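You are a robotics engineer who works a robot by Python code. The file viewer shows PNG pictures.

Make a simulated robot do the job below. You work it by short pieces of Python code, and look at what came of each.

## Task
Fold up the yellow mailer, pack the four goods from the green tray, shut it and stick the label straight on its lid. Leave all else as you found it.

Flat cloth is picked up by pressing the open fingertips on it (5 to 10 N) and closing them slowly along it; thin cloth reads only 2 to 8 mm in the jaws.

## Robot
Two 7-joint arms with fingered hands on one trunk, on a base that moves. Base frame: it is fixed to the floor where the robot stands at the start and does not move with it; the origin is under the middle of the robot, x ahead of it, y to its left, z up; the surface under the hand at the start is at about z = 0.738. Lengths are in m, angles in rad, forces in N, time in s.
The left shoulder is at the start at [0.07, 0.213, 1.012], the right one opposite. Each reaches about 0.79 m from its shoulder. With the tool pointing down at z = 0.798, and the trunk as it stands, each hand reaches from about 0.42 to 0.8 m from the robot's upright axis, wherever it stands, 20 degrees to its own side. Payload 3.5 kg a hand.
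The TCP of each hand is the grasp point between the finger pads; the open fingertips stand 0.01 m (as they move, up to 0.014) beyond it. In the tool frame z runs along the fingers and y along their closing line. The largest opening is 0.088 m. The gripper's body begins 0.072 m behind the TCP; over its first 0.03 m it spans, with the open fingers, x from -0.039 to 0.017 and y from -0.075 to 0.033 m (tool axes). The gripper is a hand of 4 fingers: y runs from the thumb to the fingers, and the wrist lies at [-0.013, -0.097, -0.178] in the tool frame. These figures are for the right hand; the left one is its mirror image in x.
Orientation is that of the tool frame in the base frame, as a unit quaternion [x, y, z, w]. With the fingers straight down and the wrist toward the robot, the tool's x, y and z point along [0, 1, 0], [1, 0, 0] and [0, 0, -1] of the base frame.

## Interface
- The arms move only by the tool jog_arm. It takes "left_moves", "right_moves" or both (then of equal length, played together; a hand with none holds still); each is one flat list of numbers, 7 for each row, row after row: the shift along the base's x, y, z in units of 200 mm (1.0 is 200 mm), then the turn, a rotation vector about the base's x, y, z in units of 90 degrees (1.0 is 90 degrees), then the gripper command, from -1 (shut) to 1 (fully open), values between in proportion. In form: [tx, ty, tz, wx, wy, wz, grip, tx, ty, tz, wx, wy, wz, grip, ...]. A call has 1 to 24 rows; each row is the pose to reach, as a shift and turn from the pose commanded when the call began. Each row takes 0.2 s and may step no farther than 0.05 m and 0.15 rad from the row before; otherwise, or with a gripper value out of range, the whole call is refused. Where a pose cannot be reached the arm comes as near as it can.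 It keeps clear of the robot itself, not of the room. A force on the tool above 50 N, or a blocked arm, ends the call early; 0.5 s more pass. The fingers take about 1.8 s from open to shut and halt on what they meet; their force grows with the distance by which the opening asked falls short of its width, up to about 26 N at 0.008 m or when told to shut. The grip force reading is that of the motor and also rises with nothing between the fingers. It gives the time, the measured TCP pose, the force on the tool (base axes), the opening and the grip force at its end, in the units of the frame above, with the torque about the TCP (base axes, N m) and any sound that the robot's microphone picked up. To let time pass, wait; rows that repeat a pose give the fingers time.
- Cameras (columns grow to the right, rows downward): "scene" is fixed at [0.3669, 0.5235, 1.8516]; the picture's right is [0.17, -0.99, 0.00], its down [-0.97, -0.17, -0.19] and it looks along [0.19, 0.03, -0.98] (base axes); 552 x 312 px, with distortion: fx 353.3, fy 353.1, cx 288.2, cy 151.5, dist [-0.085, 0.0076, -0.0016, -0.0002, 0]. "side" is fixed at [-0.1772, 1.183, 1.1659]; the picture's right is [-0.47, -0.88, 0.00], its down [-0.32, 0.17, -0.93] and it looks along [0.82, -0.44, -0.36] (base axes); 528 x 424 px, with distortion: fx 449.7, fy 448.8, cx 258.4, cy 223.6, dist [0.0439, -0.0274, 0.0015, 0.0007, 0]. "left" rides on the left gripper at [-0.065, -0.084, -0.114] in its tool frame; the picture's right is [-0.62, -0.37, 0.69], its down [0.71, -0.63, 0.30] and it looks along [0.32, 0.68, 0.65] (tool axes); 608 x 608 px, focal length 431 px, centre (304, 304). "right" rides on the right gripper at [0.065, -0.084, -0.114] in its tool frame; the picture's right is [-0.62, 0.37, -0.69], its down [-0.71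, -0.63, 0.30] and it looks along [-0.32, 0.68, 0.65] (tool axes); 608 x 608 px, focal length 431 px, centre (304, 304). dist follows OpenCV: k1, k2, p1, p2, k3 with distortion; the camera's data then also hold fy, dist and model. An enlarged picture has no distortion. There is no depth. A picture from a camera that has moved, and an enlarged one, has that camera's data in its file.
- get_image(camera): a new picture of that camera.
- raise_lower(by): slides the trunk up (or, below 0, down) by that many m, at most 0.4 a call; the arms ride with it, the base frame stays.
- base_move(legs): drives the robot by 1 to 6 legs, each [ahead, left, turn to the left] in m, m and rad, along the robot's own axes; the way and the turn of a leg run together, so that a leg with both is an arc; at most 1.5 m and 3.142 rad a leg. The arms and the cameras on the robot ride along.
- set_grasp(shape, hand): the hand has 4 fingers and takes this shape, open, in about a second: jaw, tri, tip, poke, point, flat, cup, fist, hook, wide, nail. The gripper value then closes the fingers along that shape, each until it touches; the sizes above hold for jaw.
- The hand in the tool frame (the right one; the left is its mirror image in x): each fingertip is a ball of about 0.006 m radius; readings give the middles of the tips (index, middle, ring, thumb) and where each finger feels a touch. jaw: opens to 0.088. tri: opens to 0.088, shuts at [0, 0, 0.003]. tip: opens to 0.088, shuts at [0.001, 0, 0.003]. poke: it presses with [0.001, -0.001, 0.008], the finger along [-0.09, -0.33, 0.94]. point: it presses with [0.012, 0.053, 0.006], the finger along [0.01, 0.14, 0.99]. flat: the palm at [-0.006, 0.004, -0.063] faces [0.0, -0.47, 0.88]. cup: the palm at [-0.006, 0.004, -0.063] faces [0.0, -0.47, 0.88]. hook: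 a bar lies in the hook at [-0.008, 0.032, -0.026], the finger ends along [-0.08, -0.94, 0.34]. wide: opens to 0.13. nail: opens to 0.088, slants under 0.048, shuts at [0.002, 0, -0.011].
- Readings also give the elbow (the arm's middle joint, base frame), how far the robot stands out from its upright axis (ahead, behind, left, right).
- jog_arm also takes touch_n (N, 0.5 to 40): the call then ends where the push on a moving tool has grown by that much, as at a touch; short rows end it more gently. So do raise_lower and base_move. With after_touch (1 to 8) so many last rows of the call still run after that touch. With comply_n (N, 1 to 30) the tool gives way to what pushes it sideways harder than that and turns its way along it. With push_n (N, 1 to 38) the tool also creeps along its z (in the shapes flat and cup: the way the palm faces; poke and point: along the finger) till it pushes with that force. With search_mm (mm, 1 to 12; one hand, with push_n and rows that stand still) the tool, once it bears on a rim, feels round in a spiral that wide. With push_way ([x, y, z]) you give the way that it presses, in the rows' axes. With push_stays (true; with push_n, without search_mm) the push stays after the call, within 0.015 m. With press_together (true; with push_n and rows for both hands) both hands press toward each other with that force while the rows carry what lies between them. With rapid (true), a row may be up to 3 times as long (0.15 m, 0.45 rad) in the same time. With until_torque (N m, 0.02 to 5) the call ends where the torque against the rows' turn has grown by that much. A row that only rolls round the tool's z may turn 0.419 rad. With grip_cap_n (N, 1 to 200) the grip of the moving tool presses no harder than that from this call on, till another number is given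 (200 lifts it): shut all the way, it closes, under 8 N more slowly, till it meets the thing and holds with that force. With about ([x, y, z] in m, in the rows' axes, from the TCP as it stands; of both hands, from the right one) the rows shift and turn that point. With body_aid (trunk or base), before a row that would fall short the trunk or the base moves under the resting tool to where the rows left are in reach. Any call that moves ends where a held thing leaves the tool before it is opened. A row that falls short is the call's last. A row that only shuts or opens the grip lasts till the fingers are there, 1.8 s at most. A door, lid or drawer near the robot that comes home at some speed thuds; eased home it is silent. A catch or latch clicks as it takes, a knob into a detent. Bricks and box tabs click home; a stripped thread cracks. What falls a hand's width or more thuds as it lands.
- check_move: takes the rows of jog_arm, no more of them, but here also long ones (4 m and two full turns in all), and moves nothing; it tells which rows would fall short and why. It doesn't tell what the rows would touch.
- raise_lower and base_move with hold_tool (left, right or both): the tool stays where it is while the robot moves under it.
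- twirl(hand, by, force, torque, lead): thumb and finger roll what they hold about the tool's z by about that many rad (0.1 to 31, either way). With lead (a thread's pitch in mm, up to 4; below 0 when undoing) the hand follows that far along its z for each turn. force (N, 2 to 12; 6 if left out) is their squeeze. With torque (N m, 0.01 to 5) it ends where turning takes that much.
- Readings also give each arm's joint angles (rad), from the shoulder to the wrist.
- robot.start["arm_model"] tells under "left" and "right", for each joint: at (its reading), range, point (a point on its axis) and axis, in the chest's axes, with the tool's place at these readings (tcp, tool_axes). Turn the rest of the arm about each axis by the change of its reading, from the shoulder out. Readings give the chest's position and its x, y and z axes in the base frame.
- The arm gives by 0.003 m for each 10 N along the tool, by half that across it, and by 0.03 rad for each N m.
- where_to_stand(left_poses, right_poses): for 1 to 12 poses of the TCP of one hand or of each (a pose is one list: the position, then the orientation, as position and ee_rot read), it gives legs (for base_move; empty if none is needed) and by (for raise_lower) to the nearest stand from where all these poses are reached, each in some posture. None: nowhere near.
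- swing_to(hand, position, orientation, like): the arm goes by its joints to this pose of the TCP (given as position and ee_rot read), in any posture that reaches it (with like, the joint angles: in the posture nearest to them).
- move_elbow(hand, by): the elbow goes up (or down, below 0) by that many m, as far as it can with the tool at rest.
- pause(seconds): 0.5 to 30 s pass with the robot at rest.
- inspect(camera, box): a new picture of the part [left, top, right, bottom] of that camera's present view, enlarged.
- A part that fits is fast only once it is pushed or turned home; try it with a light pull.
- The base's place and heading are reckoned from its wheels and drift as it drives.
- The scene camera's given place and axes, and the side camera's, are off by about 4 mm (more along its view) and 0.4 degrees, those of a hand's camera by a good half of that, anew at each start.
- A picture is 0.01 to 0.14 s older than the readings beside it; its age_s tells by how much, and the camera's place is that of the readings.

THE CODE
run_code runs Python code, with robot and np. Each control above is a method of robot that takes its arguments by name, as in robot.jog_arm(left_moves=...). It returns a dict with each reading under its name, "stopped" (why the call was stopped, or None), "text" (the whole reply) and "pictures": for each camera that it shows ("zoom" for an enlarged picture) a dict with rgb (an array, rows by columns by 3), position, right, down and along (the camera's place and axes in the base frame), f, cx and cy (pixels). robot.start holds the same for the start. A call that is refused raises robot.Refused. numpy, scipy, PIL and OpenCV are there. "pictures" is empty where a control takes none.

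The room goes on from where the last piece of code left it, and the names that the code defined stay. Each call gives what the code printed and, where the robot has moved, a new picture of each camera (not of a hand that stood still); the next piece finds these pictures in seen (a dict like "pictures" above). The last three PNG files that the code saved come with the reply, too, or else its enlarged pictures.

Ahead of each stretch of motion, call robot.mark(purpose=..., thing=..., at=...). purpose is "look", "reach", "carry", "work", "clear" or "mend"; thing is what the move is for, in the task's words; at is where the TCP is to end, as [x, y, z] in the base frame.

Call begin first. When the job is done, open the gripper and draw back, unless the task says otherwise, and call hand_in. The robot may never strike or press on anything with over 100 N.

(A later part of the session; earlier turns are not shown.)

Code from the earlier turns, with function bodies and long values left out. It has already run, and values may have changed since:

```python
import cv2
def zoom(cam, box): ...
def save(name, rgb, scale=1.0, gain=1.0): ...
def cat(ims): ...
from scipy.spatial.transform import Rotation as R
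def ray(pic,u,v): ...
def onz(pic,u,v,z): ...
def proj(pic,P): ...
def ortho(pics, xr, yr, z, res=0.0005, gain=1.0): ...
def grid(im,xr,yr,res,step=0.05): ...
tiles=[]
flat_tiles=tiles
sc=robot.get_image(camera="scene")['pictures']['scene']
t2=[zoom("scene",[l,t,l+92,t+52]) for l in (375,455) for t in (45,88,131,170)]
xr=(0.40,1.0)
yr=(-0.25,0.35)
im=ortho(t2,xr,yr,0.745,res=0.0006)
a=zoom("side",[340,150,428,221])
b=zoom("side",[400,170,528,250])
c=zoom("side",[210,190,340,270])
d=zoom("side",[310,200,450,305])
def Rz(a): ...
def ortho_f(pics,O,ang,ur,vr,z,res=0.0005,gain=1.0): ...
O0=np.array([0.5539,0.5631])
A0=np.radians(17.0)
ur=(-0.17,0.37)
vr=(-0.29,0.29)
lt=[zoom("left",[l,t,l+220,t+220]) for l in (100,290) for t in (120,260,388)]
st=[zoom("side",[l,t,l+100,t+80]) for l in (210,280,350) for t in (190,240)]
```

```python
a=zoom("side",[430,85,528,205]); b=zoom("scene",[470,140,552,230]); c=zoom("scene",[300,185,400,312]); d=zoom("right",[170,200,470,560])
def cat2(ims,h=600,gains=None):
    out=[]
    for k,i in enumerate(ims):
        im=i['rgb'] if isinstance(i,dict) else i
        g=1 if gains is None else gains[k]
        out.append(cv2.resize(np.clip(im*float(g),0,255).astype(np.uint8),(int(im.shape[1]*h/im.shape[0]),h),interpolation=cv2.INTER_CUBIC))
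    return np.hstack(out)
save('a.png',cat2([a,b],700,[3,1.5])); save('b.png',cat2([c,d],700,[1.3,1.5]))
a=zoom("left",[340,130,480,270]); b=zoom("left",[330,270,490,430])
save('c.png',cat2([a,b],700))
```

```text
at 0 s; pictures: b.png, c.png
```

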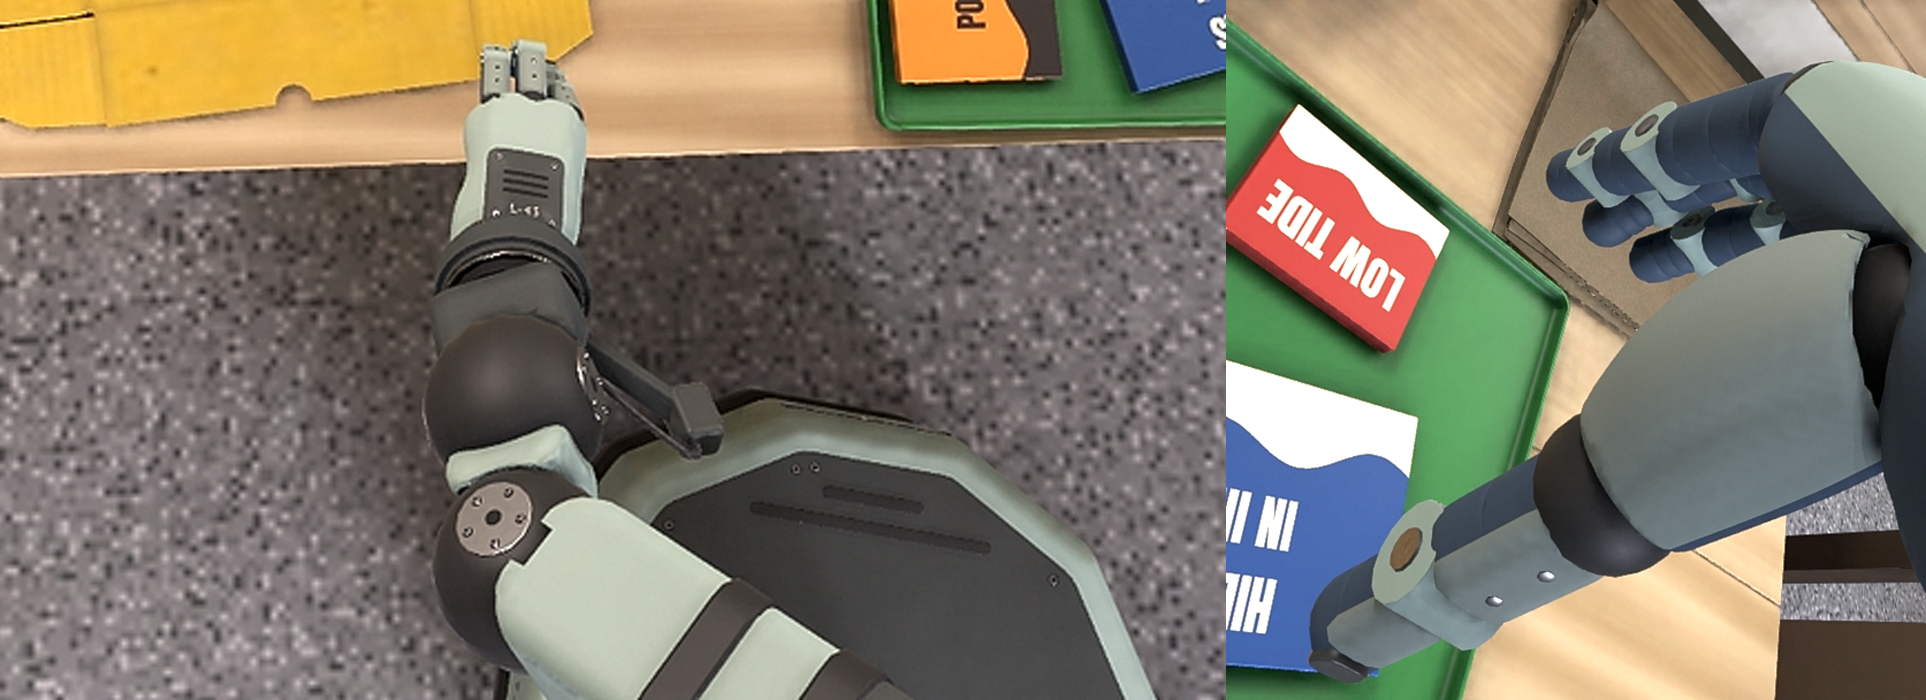

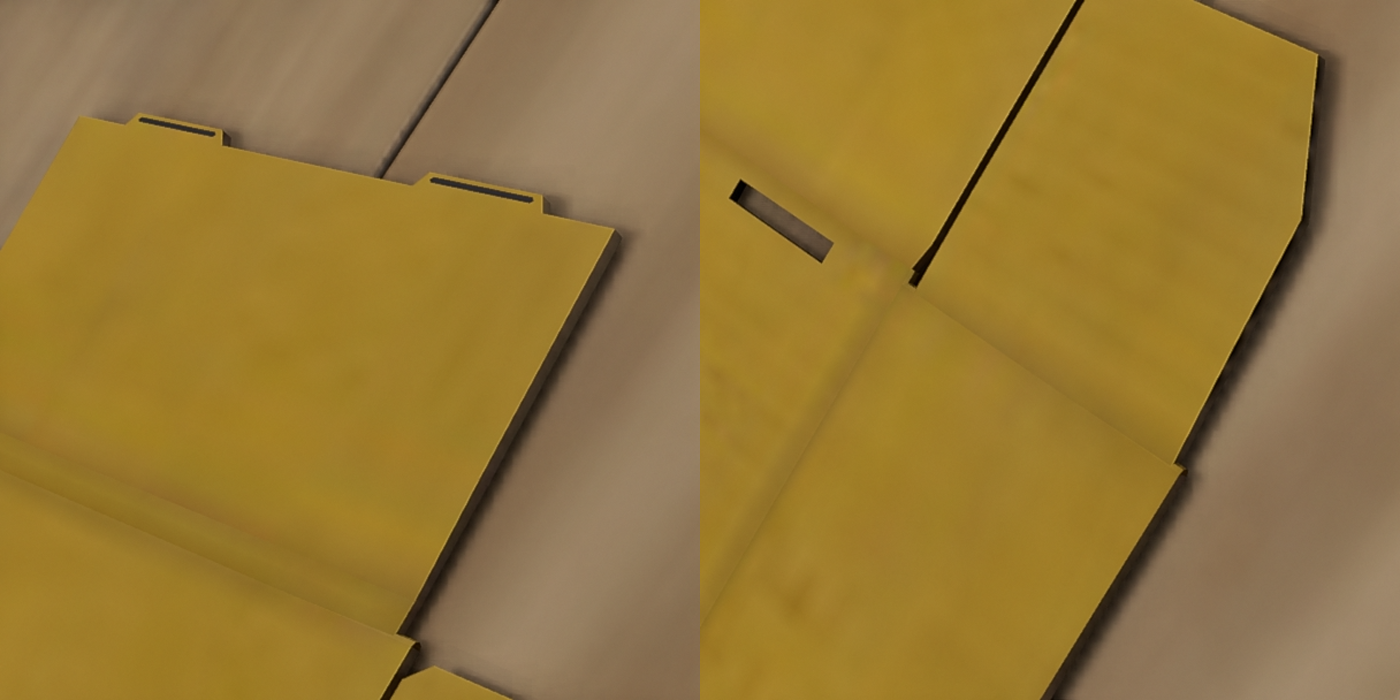

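View /workdir/runs/start0/a.png

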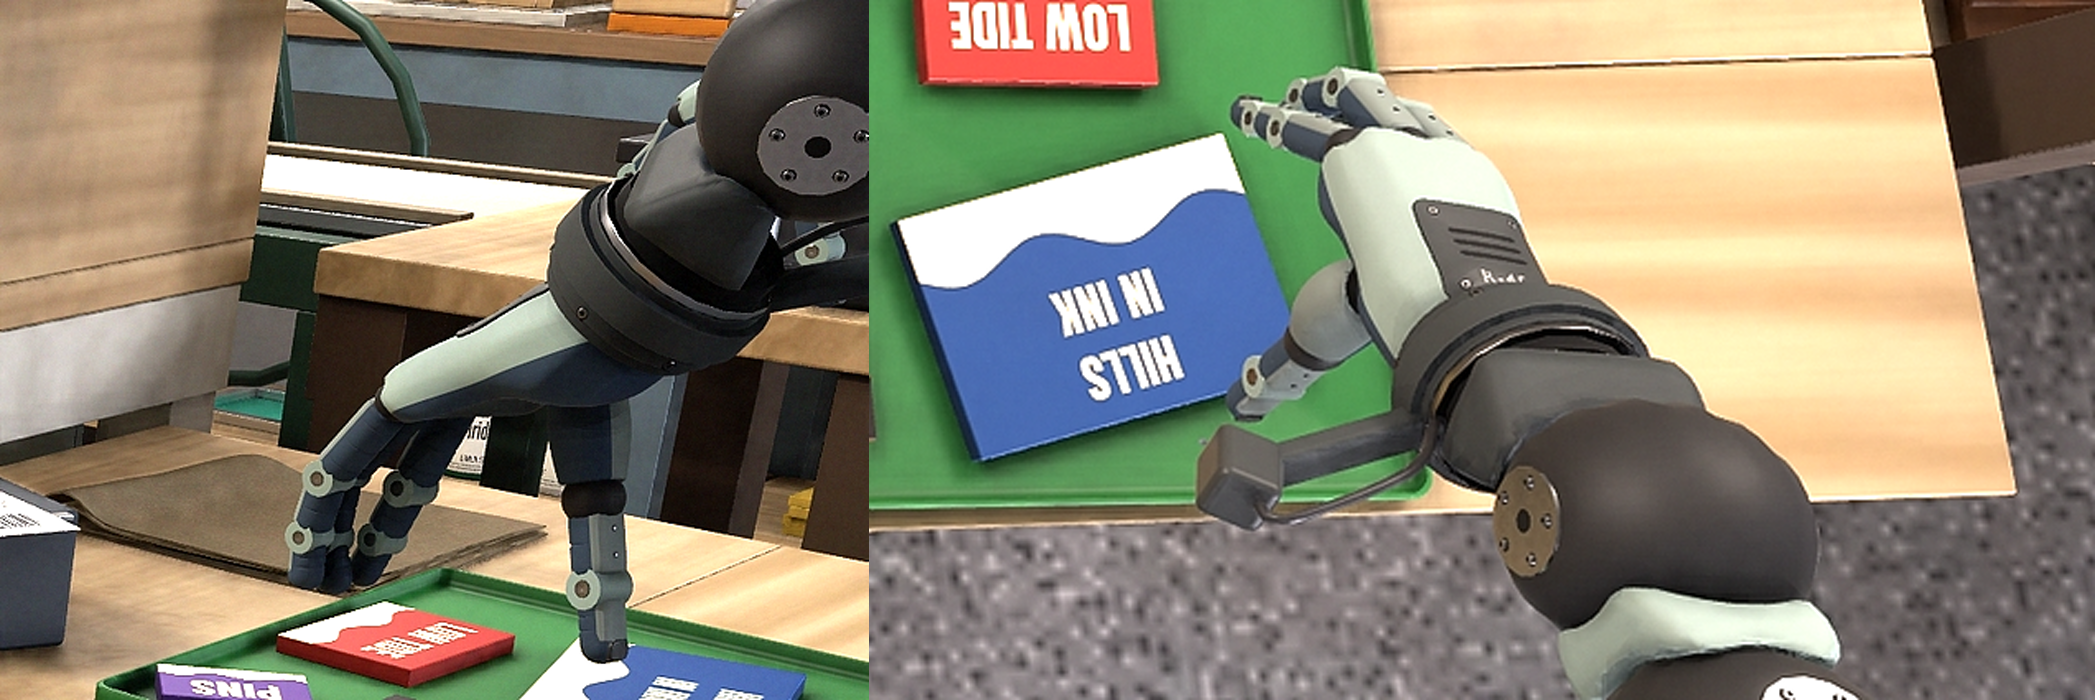

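```python
import time
from scipy.optimize import least_squares
AM=robot.start['arm_model']
def fk(hand,q):
    m=AM[hand]; Rm=np.eye(3); t=np.zeros(3); pts=[]
    for i in range(7):
        a=np.array(m['axis'][i]); a=a/np.linalg.norm(a); p=np.array(m['point'][i])
        pts.append(Rm@p+t)
        Ri=R.from_rotvec(a*(q[i]-m['at'][i])).as_matrix()
        t=Rm@(p-Ri@p)+t; Rm=Rm@Ri
    return Rm@np.array(m['tcp'])+t, Rm@np.array(m['tool_axes']).T, np.array(pts)
def ik(hand,p,Rt,q0=None,w=0.002):
    m=AM[hand]; lo,hi=np.array(m['range']).T
    q0=np.clip(np.array(m['at'] if q0 is None else q0),lo+0.021,hi-0.021)
    def f(q):
        a,b,_=fk(hand,q)
        return np.r_[a-p,0.2*R.from_matrix(b@Rt.T).as_rotvec(),w*(q-q0)]
    s=least_squares(f,q0,bounds=(lo+0.02,hi-0.02),max_nfev=60)
    return s.x, np.linalg.norm(s.fun[:3]), np.linalg.norm(s.fun[3:6])/0.2
R0=np.array([[0,1,0],[1,0,0],[0,0,-1.]]).T
def ori(yaw,pitch=0,roll=0):
    # yaw: heading of tool y (deg); pitch>0: fingertips swing ahead (along tool y), wrist sinks; roll about heading axis
    return Rz(np.radians(yaw))@R.from_euler('x',np.radians(roll)).as_matrix()@R.from_euler('y',-np.radians(pitch)).as_matrix()@R0
print(ori(0,45).round(2))
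THUMB=np.array([0,-0.05,0.002])
np.set_printoptions(precision=4,suppress=True,linewidth=160)
for D in (0.52,0.56,0.60):
  for h in (0,0.08):
    print('D',D,'h',h)
    for nm,hand,uvz,o,pt in [('front','left',(-0.145,0.05,0.006),ori(-15,50),THUMB),('dust','left',(0.21,0.165,0.006),ori(-55,50),THUMB),('side','left',(0,0.26,0.006),ori(-90,50),THUMB),
        ('ear','left',(0.095,0.17,0.025),ori(-60,0),np.zeros(3)),('hold','right',(-0.01,-0.02,0.01),ori(80,0),np.zeros(3)),('inner','left',(0,0.11,0.03),ori(-90,0),np.zeros(3))]:
        p=np.array([D+uvz[0],uvz[1],0.738+uvz[2]-1.012-h])-o@pt
        q,e1,e2=ik(hand,p,o)
        print('  ',nm,q.round(2),round(e1,4),round(e2,3),fk(hand,q)[2][3].round(2))
```

```text
[[ 0.    0.71  0.71]
 [ 1.    0.    0.  ]
 [ 0.    0.71 -0.71]]
D 0.52 h 0
   front [ 1.95 -0.22  0.31  2.42 -0.17  1.99 -0.36] 0.0025 0.02 [0.34 0.14 0.08]
   dust [ 1.23  0.25  1.71  0.2  -0.02 -0.97 -1.89] 0.0126 0.057 [ 0.35  0.26 -0.09]
   side [ 1.16  0.84  1.44  0.88 -0.63 -1.49 -1.45] 0.0002 0.001 [ 0.27  0.41 -0.09]
   ear [ 1.93  0.07 -0.31  1.04 -0.95 -0.37 -0.58] 0.0001 0.0 [0.35 0.24 0.08]
   hold [ 2.06  0.16  0.45  1.57 -0.17 -0.39 -1.27] 0.0 0.0 [ 0.34 -0.25  0.12]
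   inner [ 2.04 -0.1  -0.37  1.33 -1.18 -0.41 -0.96] 0.0 0.0 [0.34 0.19 0.11]
D 0.52 h 0.08
   front [ 1.68 -0.24  0.25  2.19 -0.03  1.99 -0.25] 0.0053 0.043 [0.35 0.13 0.  ]
   dust [ 1.11  0.23  1.8   0.2  -0.01 -0.91 -2.04] 0.0296 0.126 [ 0.33  0.25 -0.12]
   side [ 1.01  0.66  1.55  0.56 -0.32 -1.65 -1.82] 0.0002 0.001 [ 0.28  0.37 -0.13]
   ear [ 1.72  0.09 -0.28  0.9  -0.9  -0.31 -0.62] 0.0001 0.001 [0.36 0.25 0.02]
   hold [ 1.86  0.11  0.39  1.45 -0.24 -0.31 -1.32] 0.0 0.0 [ 0.36 -0.23  0.06]
   inner [ 1.83 -0.09 -0.38  1.21 -1.13 -0.32 -1.01] 0.0 0.0 [0.36 0.19 0.05]
D 0.56 h 0
   front [ 2.02 -0.38  0.13  2.32 -0.46  1.88 -0.39] 0.0 0.0 [0.33 0.1  0.09]
   dust [ 1.25  0.23  1.72  0.2  -0.01 -0.86 -1.9 ] 0.0348 0.146 [ 0.35  0.25 -0.09]
   side [ 1.18  0.65  1.54  0.54 -0.28 -1.66 -1.7 ] 0.0002 0.001 [ 0.3   0.37 -0.1 ]
   ear [ 1.78  0.19  0.02  0.72 -0.73 -0.68 -0.66] 0.0001 0.001 [0.36 0.27 0.03]
   hold [ 1.98  0.12  0.45  1.35 -0.2  -0.52 -1.24] 0.0 0.0 [ 0.35 -0.24  0.09]
   inner [ 1.93  0.01 -0.24  1.03 -1.13 -0.58 -0.85] 0.0001 0.001 [0.35 0.22 0.08]
D 0.56 h 0.08
   front [ 1.71 -0.38  0.06  2.09 -0.37  1.92 -0.34] 0.0 0.0 [0.34 0.1  0.01]
   dust [ 1.13  0.21  1.8   0.2  -0.01 -0.8  -2.04] 0.0524 0.207 [ 0.34  0.24 -0.12]
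   side [ 1.08  0.47  1.52  0.2  -0.01 -1.76 -2.08] 0.0103 0.051 [ 0.31  0.32 -0.13]
   ear [ 1.55  0.21  0.19  0.56 -0.57 -0.71 -0.84] 0.0002 0.001 [ 0.36  0.27 -0.03]
   hold [ 1.78  0.08  0.39  1.21 -0.26 -0.46 -1.28] 0.0 0.0 [ 0.36 -0.23  0.04]
   inner [ 1.72  0.02 -0.22  0.9  -1.06 -0.53 -0.92] 0.0001 0.001 [0.36 0.22 0.02]
D 0.6 h 0
   front [ 2.03 -0.38  0.05  2.2  -0.6   1.74 -0.46] 0.0 0.0 [0.33 0.1  0.1 ]
   dust [ 1.27  0.2   1.72  0.2  -0.01 -0.75 -1.91] 0.0593 0.23 [ 0.35  0.24 -0.08]
   side [ 1.24  0.46  1.51  0.2  -0.01 -1.76 -1.93] 0.0126 0.062 [ 0.33  0.32 -0.09]
   ear [ 1.54  0.15  0.6   0.23 -0.05 -1.08 -1.23] 0.0024 0.012 [ 0.36  0.24 -0.03]
   hold [ 1.87  0.08  0.46  1.08 -0.22 -0.67 -1.21] 0.0 0.0 [ 0.36 -0.23  0.06]
   inner [ 1.79  0.16  0.17  0.78 -0.81 -0.93 -1.  ] 0.0001 0.001 [0.36 0.25 0.04]
D 0.6 h 0.08
   front [ 1.73 -0.38 -0.02  1.98 -0.51  1.79 -0.42] 0.0 0.0 [0.34 0.1  0.02]
   dust [ 1.16  0.19  1.8   0.2  -0.   -0.7  -2.05] 0.0776 0.282 [ 0.34  0.24 -0.11]
   side [ 1.12  0.45  1.51  0.2  -0.   -1.67 -2.06] 0.027 0.135 [ 0.32  0.31 -0.12]
   ear [ 1.39  0.14  0.66  0.2  -0.02 -0.95 -1.36] 0.0104 0.048 [ 0.35  0.24 -0.07]
   hold [ 1.66  0.04  0.42  0.91 -0.26 -0.64 -1.25] 0.0 0.0 [ 0.36 -0.21  0.  ]
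   inner [ 1.58  0.15  0.26  0.64 -0.67 -0.93 -1.16] 0.0002 0.001 [ 0.36  0.25 -0.02]
at 0 s; pictures: none, as the robot has not moved
```

```python
start_right_tiles=[zoom("right",b) for b in ([70,0,270,200],[0,130,150,280],[120,240,280,400],[0,340,260,600],[0,230,190,420])]
start_side_tiles=[zoom("side",b) for b in ([335,150,423,221],[400,175,488,246],[440,175,528,246])]
state={}
def upd(r,show=True):
    global last
    last=r
    if show:
        print('t',r['time_s'],'stopped',r['stopped'])
        for h in ('left','right'):
            if h+'_position' in r:
                print(' ',h,np.array(r[h+'_position']),'F',r[h+'_contact_force'],'w',r[h+'_gripper_width'],'g',r[h+'_grasp_force'],'q',np.round(r[h+'_joint angles'],2))
    return r
D=0.505; th=np.radians(17.0)
tgt=np.array([0.549,0.556])-D*np.array([np.cos(th),np.sin(th)])-np.array([-0.002,-0.002])
th1=th-0.002
M=np.array([[np.sin(th1)/th1,-(1-np.cos(th1))/th1],[(1-np.cos(th1))/th1,np.sin(th1)/th1]])
al=np.linalg.solve(M,tgt); print(al)
robot.mark(purpose="reach",thing="yellow mailer",at=[0.59,0.61,0.963])
r=robot.base_move(legs=[[float(al[0]),float(al[1]),float(th1)]])
print(r['text']); upd(r,False)
```

```text
[0.128  0.3973]
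time_s: 3.1
left_position: [0.3065, 0.9138, 0.9037]
left_ee_rot: [0.585, 0.811, -0.003, 0.0]
left_contact_force: [-0.2, 0.2, 0.8]
left_torque: [0.01, -0.02, 0.01]
left_gripper_width: 0.0874
left_grasp_force: 0.1
left_shape: jaw
left_fingertips: [[-0.0052, 0.0491, 0.0024], [0.0085, 0.0498, 0.0023], [0.0219, 0.0502, 0.0], [0.0005, -0.05, 0.0019]]
left_joint angles: [2.8, 0.051, -0.998, 2.222, -0.768, -0.15, -0.586]
left_elbow: [0.1547, 0.7024, 1.2845]
right_position: [0.5792, 0.6252, 0.963]
right_ee_rot: [0.585, 0.811, -0.003, -0.001]
right_contact_force: [0.5, -0.9, -0.2]
right_torque: [-0.04, -0.02, -0.01]
right_gripper_width: 0.0875
right_grasp_force: 0.2
right_shape: jaw
right_fingertips: [[0.0051, 0.0494, 0.0025], [-0.0085, 0.0508, 0.0031], [-0.0229, 0.0508, -0.0002], [-0.0002, -0.0499, 0.0007]]
right_joint angles: [2.545, -0.22, 0.744, 1.393, 0.716, -0.457, 0.108]
right_elbow: [0.3384, 0.3626, 1.2342]
trunk travel left (down, up): [-0.575, 0.265]
robot x, y, heading: [0.0604, 0.407, 0.322]
stands out: [0.624, 0.265, 0.467, 0.274]
chest position: [0.0643, 0.4093, 1.0114]
chest axes: [[0.9489, 0.3156, -0.0029], [-0.3156, 0.9489, -0.0022], [0.0021, 0.003, 1.0]]
at 3 s; pictures: scene, right, left, side, 057_zoom.png, 058_zoom.png, 059_zoom.png
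```

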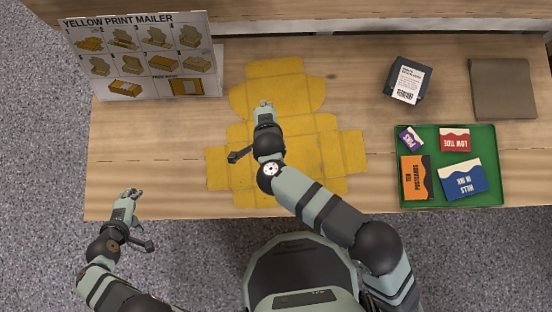

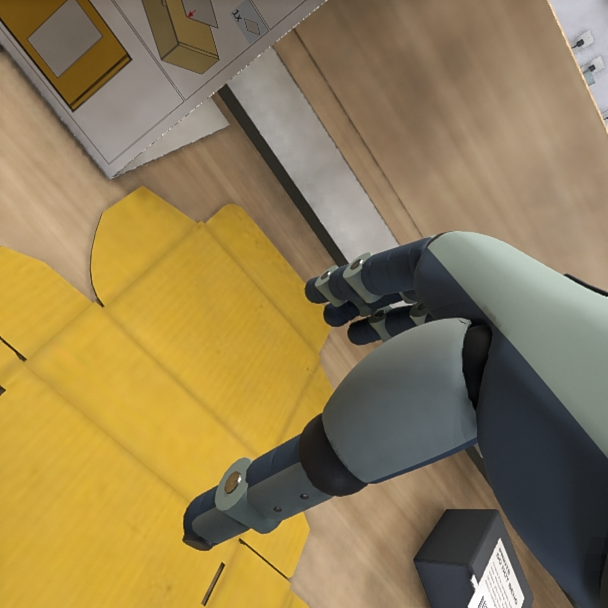

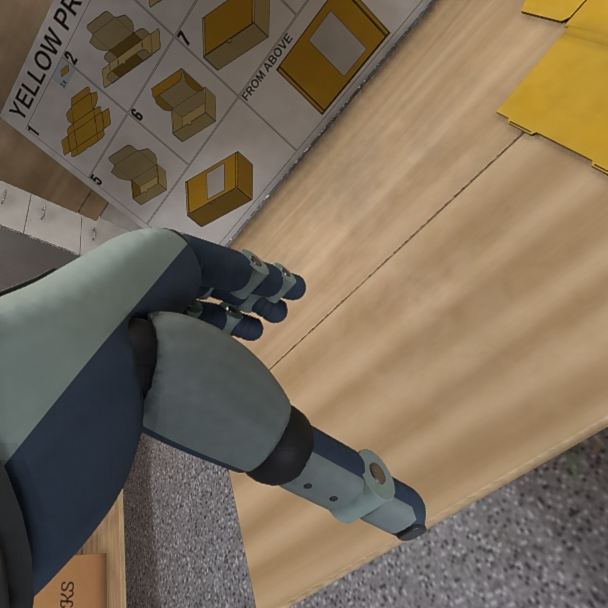

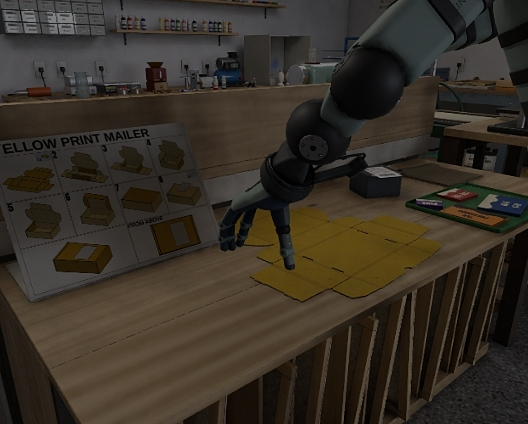

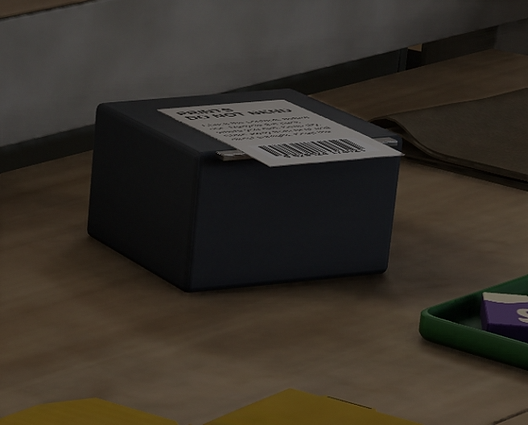

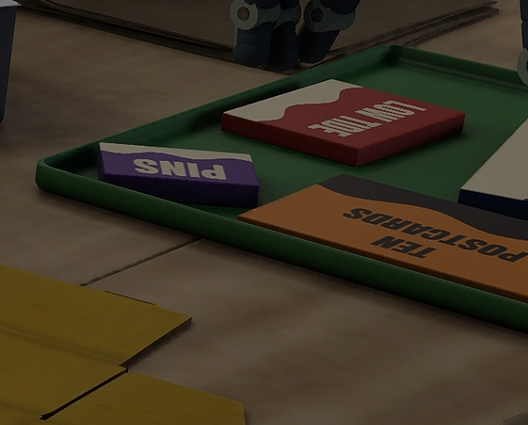

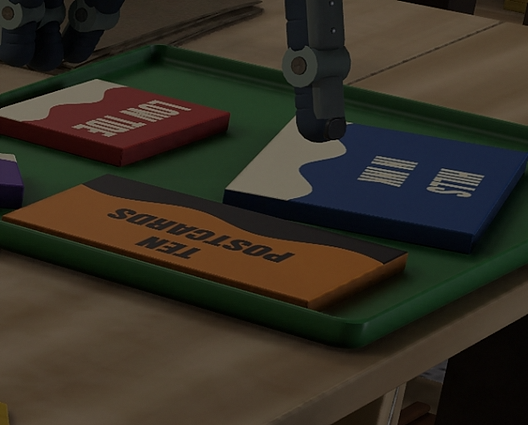

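```python
def pose(h,r=None):
    r=last if r is None else r
    return np.array(r[h+'_position']), R.from_quat(r[h+'_ee_rot']).as_matrix()
def tips(h,r=None):
    r=last if r is None else r
    p,Rm=pose(h,r); return p+np.array(r[h+'_fingertips'])@Rm.T
def plane_view(pics,O,e_up,e_left,ur,vr,res,gain=1.0):
    us=np.arange(ur[1],ur[0],-res); vs=np.arange(vr[1],vr[0],-res)
    U,V=np.meshgrid(us,vs,indexing='ij'); P=np.array(O)+U.reshape(-1,1)*np.array(e_up)+V.reshape(-1,1)*np.array(e_left)
    out=np.zeros((len(us),len(vs),3),np.uint8)
    for pic in pics:
        uv=proj(pic,P).reshape(len(us),len(vs),2).astype(np.float32)
        h,w=pic['rgb'].shape[:2]
        front=((P-np.array(pic['position']))@np.array(pic['along'])>0).reshape(len(us),len(vs))
        m=(uv[...,0]>1)&(uv[...,0]<w-2)&(uv[...,1]>1)&(uv[...,1]<h-2)&front
        im=cv2.remap(pic['rgb'],uv[...,0],uv[...,1],cv2.INTER_CUBIC); out[m]=im[m]
    return np.clip(out*float(gain),0,255).astype(np.uint8)
def zoom_at(cam,P,size):
    pic=seen[cam] if cam in ('scene','side') else robot.get_image(camera=cam)['pictures'][cam]
    u,v=proj(pic,P)[0]; H,W=pic['rgb'].shape[:2]; w=size; h=size*H/W
    l=np.clip(u-w/2,0,W-w); t=np.clip(v-h/2,0,H-h)
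    return zoom(cam,[int(l),int(t),int(l+w),int(t+h)])
p,Rm=pose('right')
z1=zoom("side",[210,90,400,280]); z2=zoom("side",[212,195,312,275])
ur=(-0.03,0.23); vr=(-0.16,0.08)
im=plane_view([z1,z2],p,-Rm[:,2],Rm[:,1],ur,vr,0.0003,gain=3.5)
im=grid(im,ur,vr,0.0003,0.02)
z3=zoom("right",[160,460,262,562])
save('a.png',cat2([im,z3],860,[1,2.2]))
print(proj(z2,tips('right')))
goods_tiles=[zoom("scene",[l,t,l+92,t+52]) for l in (385,425) for t in (50,118,160)]
instr_left=zoom("left",[270,0,400,130])
save('b.png',cat2([instr_left,zoom("right",[0,0,140,140])],400,[1.5,1.5]))
```

```text
[[ 484.2565 -224.6308]
 [ 502.0132 -228.7918]
 [ 523.5965 -241.9895]
 [ 697.8935 -195.0409]]
at 3 s; pictures: a.png, b.png
```

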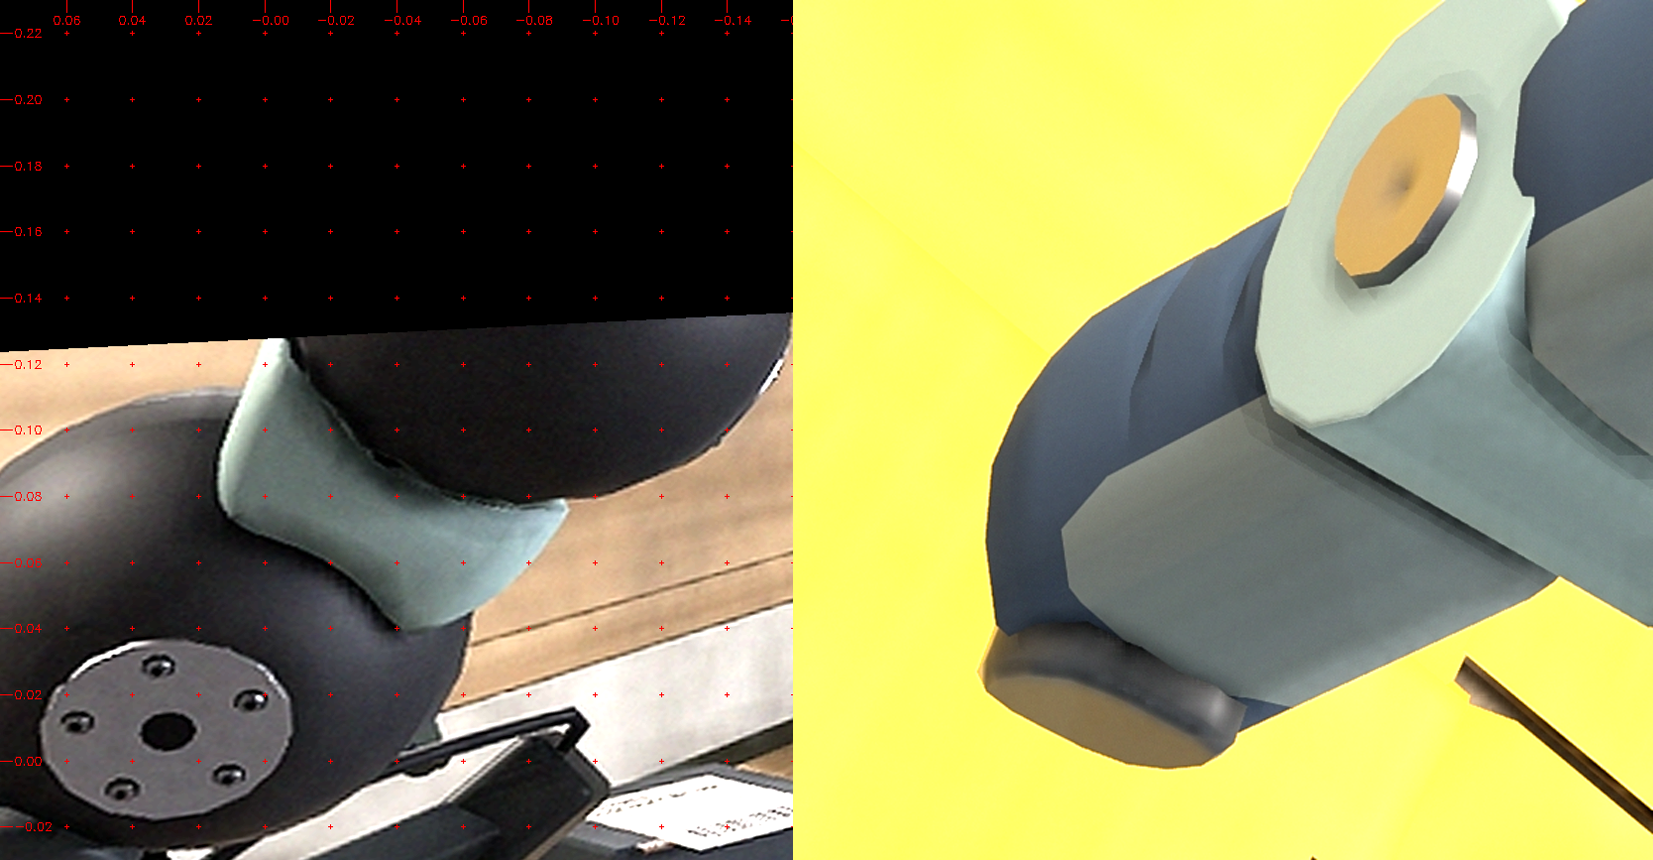

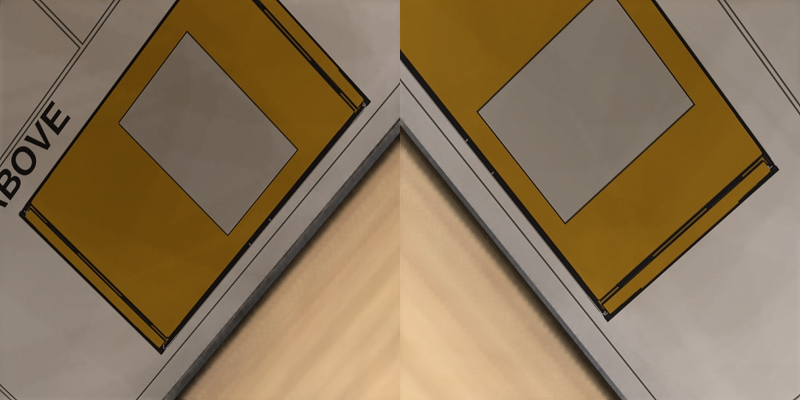

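```python
def hand_profile(h,xoff=0.0,ur=(-0.03,0.23),vr=(-0.16,0.08),res=0.0003,cam='side',size=200,gain=3.5,ctr=(0,-0.04,-0.09)):
    p,Rm=pose(h)
    z1=zoom_at(cam,p+Rm@np.array(ctr),size)
    im=plane_view([z1],p+Rm[:,0]*xoff,-Rm[:,2],Rm[:,1],ur,vr,res,gain=gain)
    for t in last[h+'_fingertips']:
        cv2.circle(im,(int((vr[1]-t[1])/res),int((ur[1]+t[2])/res)),int(0.006/res),(0,255,0),1)
    return grid(im,ur,vr,res,0.02)
a=hand_profile('left',size=230)
b=hand_profile('left',ur=(-0.02,0.06),vr=(-0.07,0.07),res=0.00012,size=90,ctr=(0,0,-0.01))
save('a.png',cat2([a,b],700))
```

```text
at 3 s; pictures: a.png
```

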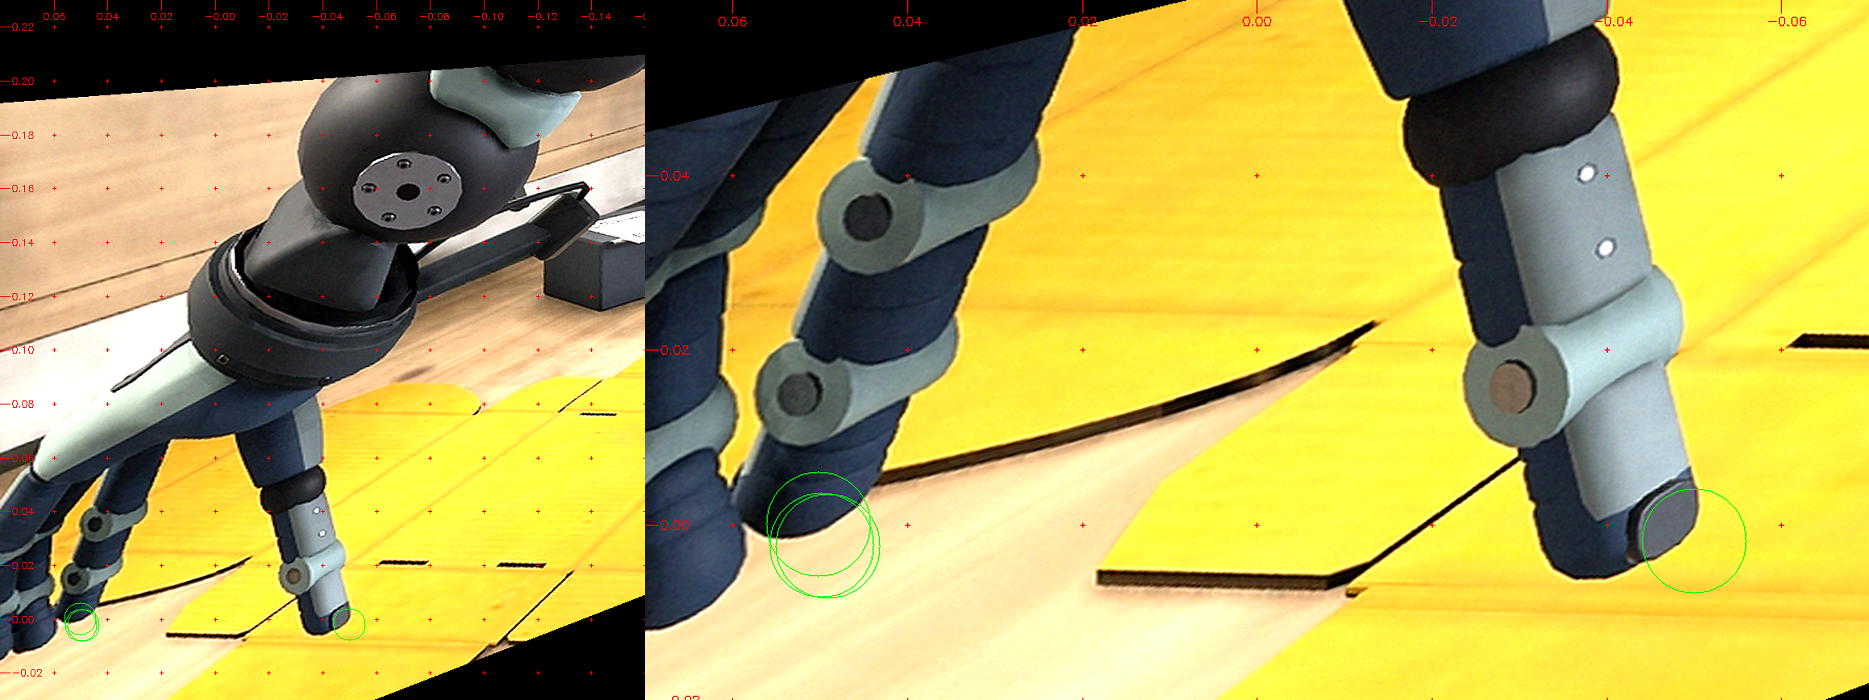

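```python
robot.mark(purpose="reach",thing="yellow mailer's front wall",at=[0.40,0.58,0.78])
r=robot.set_grasp(shape="nail",hand="left"); upd(r); print(r['left_fingertips'], r['left_shape'])
a=hand_profile('left',ur=(-0.02,0.10),vr=(-0.07,0.09),res=0.00018,size=120,ctr=(0,0.01,-0.035))
save('a.png',a)
```

```text
t 4.0 stopped None
  left [0.307  0.9133 0.9051] F [-0.6, 0.4, 0.4] w 0.0881 g 0.1 q [ 2.8   0.05 -1.    2.22 -0.77 -0.15 -0.59]
  right [0.5791 0.6247 0.9626] F [1.1, 0.0, -0.3] w 0.0875 g 0.0 q [ 2.54 -0.22  0.74  1.4   0.72 -0.46  0.11]
[[-0.0018, 0.0489, 0.0029], [0.0063, -0.0031, -0.038], [0.0208, -0.006, -0.0426], [0.0005, -0.05, 0.0019]] nail
at 4 s; pictures: scene, side, a.png
```

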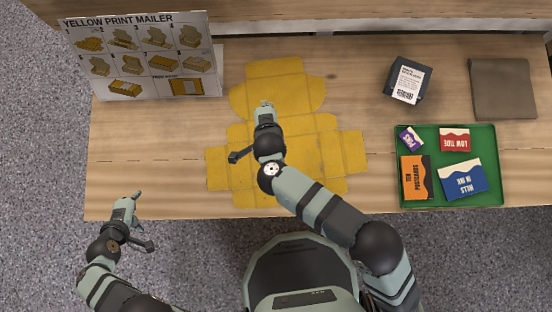

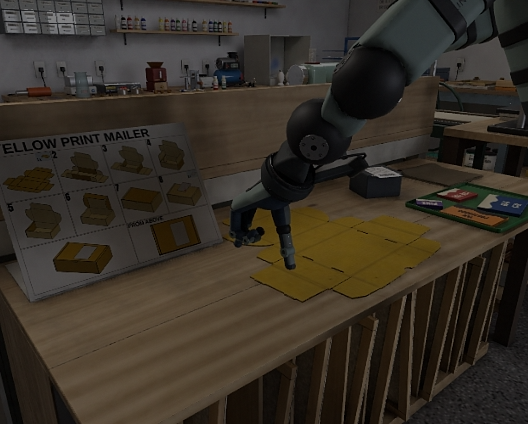

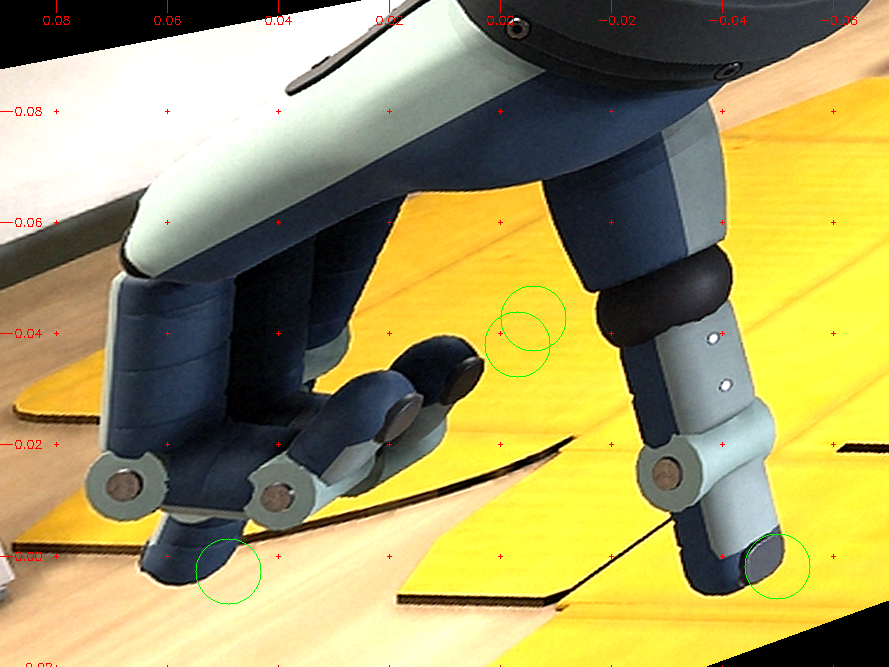

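```python
HU=0.0745; HV=0.1135; EV=0.1107; WH=0.068; SW=0.1823; RM=0.1897; IW=0.255; LH=0.143; TH=0.288; LV=0.103
def mir(P): return [(u,-v) for u,v in P]
def miu(P): return [(-u,v) for u,v in P]
notch=[(-0.1425+0.011*np.sin(a),0.0108*np.cos(a)) for a in np.linspace(0,np.pi,9)]
earB=[(0.0777,EV),(0.0777,0.177),(0.081,0.1805),(0.1245,0.1805),(0.1375,0.156),(0.1405,EV)]
dust=[(0.146,LV),(0.1475,0.110),(0.153,0.121),(0.163,0.132),(0.176,0.1425),(0.191,0.1525),(0.207,0.1617),(0.261,0.1617),(0.281,LV)]
tk=[(TH,0.098)]+[(0.332+0.018*np.sin(a),0.080+0.018*np.cos(a)) for a in np.linspace(0,np.pi/2,5)]
inner=[(0.0713,RM),(0.0685,IW),(0.055,IW),(0.052,0.258),(0.027,0.258),(0.024,IW)]; inner=inner+miu(inner)[::-1]
outer=[(0.0755,HV),(0.0755,SW),(-0.0755,SW),(-0.0755,HV)]; rim=[(0.0715,SW),(0.0713,RM),(-0.0713,RM),(-0.0715,SW)]
# name: (parent, hinge point, hinge axis (positive = fold up/in), outline)
PAN={'base':(None,None,None,[(HU,HV),(HU,-HV),(-HU,-HV),(-HU,HV)]),
 'front':('base',(-HU,0),(0,1),[(-HU,EV),(-0.1425,EV)]+notch+[(-0.1425,-EV),(-HU,-EV)]),
 'back':('base',(HU,0),(0,-1),[(HU,EV),(LH,EV),(LH,-EV),(HU,-EV)]),
 'eFL':('front',(0,EV),(1,0),miu(earB)),'eFR':('front',(0,-EV),(-1,0),mir(miu(earB))),
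 'eBL':('back',(0,EV),(1,0),earB),'eBR':('back',(0,-EV),(-1,0),mir(earB)),
 'oL':('base',(0,HV),(1,0),outer),'rL':('oL',(0,SW),(1,0),rim),'iL':('rL',(0,RM),(1,0),inner),
 'oR':('base',(0,-HV),(-1,0),mir(outer)),'rR':('oR',(0,-SW),(-1,0),mir(rim)),'iR':('rR',(0,-RM),(-1,0),mir(inner)),
 'lid':('back',(LH,0),(0,-1),[(LH,LV),(TH,LV),(TH,-LV),(LH,-LV)]),
 'dL':('lid',(0,LV),(1,0),dust),'dR':('lid',(0,-LV),(-1,0),mir(dust)),
 'tuck':('lid',(TH,0),(0,-1),tk+mir(tk)[::-1])}
SLOTS=[[(a*0.024,b*0.105),(a*0.055,b*0.105),(a*0.055,b*0.1098),(a*0.024,b*0.1098)] for a in (1,-1) for b in (1,-1)]
def panelT(name,ang):
    par,hp,ax,_=PAN[name]
    if par is None: return np.eye(3),np.zeros(3)
    Rp,tp=panelT(par,ang); hp=np.array([*hp,0.]); Ri=R.from_rotvec(np.array([*ax,0.])*np.radians(ang.get(name,0))).as_matrix()
    return Rp@Ri, Rp@(hp-Ri@hp)+tp
def ppt(name,ang,uv,n=0.0):
    Rp,tp=panelT(name,ang); uv=np.atleast_2d(uv); return np.c_[uv,np.full(len(uv),n)]@Rp.T+tp
ur=(-0.17,0.37); vr=(-0.29,0.29); res=0.0005
def to_px(P): P=np.array(P); return np.c_[(vr[1]-P[:,1])/res,(ur[1]-P[:,0])/res]
big=np.zeros((1080*4,1160*4),np.uint8)
for k,v in PAN.items(): cv2.fillPoly(big,[np.round(to_px(v[3])*4+1.5).astype(np.int32)],255)
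for s in SLOTS: cv2.fillPoly(big,[np.round(to_px(s)*4+1.5).astype(np.int32)],0)
TEMPL=cv2.resize(big,(1160,1080),interpolation=cv2.INTER_AREA).astype(np.float32)/255
FE=[(0.024,0.1074),(0.055,0.1074),(0.0685,IW),(0.0755,SW),(0.1245,0.1805),(0.0765,0.115)]
FE=FE+miu(FE); FE=FE+[(0.146,0.108),(0.261,0.1617),(0.207,0.1617),(0.285,0.102),(0.345,0.093)]; FE=FE+mir(FE)+[(-0.134,0.0)]
def yellow(im):
    f=im.astype(np.float32)+1; s=(f[...,1]-f[...,2])/(f[...,1]+f[...,2])
    y=np.clip((s-0.2)/0.22,0,1); 
    m=y>0.9
    if m.sum()>100:
        b=np.median(f[...,0][m]); y*=np.clip((f[...,0]/b-0.25)/0.45,0,1)
    return y
def match_blank(pics,O,A,z,feats=None,hw=24,sr=36,thr=0.93):
    ur=(-0.17,0.37); vr=(-0.29,0.29)
    im=ortho_f(pics,O,A,ur,vr,z)[:1080,:1160]; y=yellow(im); valid=im.sum(2)>0; out=[]
    for f in (FE if feats is None else feats):
        c,r_=int(round((vr[1]-f[1])/0.0005)),int(round((ur[1]-f[0])/0.0005))
        t=TEMPL[r_-hw:r_+hw+1,c-hw:c+hw+1]; r0=max(0,r_-hw-sr); c0=max(0,c-hw-sr)
        w=y[r0:r_+hw+sr+1,c0:c+hw+sr+1]
        m=cv2.matchTemplate(w,t,cv2.TM_CCOEFF_NORMED); _,mx,_,(j,i)=cv2.minMaxLoc(m)
        if mx<thr or i in (0,m.shape[0]-1) or j in (0,m.shape[1]-1): continue
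        if not valid[r0+i:r0+i+2*hw+1,c0+j:c0+j+2*hw+1].all(): continue
        di=0.5*(m[i-1,j]-m[i+1,j])/(m[i-1,j]-2*mx+m[i+1,j]); dj=0.5*(m[i,j-1]-m[i,j+1])/(m[i,j-1]-2*mx+m[i,j+1])
        uv=np.array([ur[1]-(r0+i+di+hw)*0.0005,vr[1]-(c0+j+dj+hw)*0.0005]); f2=np.array([ur[1]-r_*0.0005,vr[1]-c*0.0005])
        P=Rz(A)@np.r_[uv,0]+np.r_[O[:2],z]; pic=pics[0]; C=np.array([pic['right'],pic['down'],pic['along']]).T
        d=C.T@(P-pic['position']); out.append(dict(f=f2,d=d[:2]/d[2],C=C,p=np.array(pic['position']),off=uv-f2,s=mx))
    return out
OBS=[]
def add_obs(cam,pics,ep,**k):
    o=match_blank(pics,k.pop('O',O0),k.pop('A',A0),0.7405,**k)
    for a in o: a.update(cam=cam,ep=ep)
    OBS.extend(o); print(cam,ep,len(o),np.round(np.median([a['off'] for a in o],0)*1000,1) if o else '')
    return o
add_obs('scene',flat_tiles,0,thr=0.88); add_obs('left',lt,0,thr=0.88); add_obs('side',st,0,thr=0.88)
def quad(cam): return [zoom(cam,[l,t,l+320,t+320]) for l in (0,288) for t in (0,288)]
o=add_obs('right',quad('right'),1,thr=0.88); print([(a['f'],(a['off']*1000).round(1)) for a in o])
o=add_obs('left',quad('left'),1,thr=0.88); print([(a['f'],(a['off']*1000).round(1)) for a in o])
robot.get_image(camera='side');
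save('a.png',np.zeros((8,8,3)))
```

```text
scene 0 32 [0.7 1.1]
left 0 18 [-7.7 -2.1]
side 0 15 [-2.6 -8.9]
right 1 8 [-14.    2.4]
[(array([0.146, 0.108]), array([-13.5,   2.2])), (array([0.261 , 0.1615]), array([-15.2,   1.6])), (array([0.207 , 0.1615]), array([-15.8,   1. ])), (array([0.285, 0.102]), array([-14.5,   2.7])), (array([0.345, 0.093]), array([-16.,   2.])), (array([ 0.0755, -0.1825]), array([-9.8,  2.7])), (array([ 0.1245, -0.1805]), array([-10.4,   3. ])), (array([ 0.285, -0.102]), array([-12.5,   4.8]))]
left 1 2 [-13.4   0.4]
[(array([0.0685, 0.255 ]), array([-14. ,  -0.2])), (array([0.0755, 0.1825]), array([-12.9,   1. ]))]
at 4 s; pictures: a.png
```

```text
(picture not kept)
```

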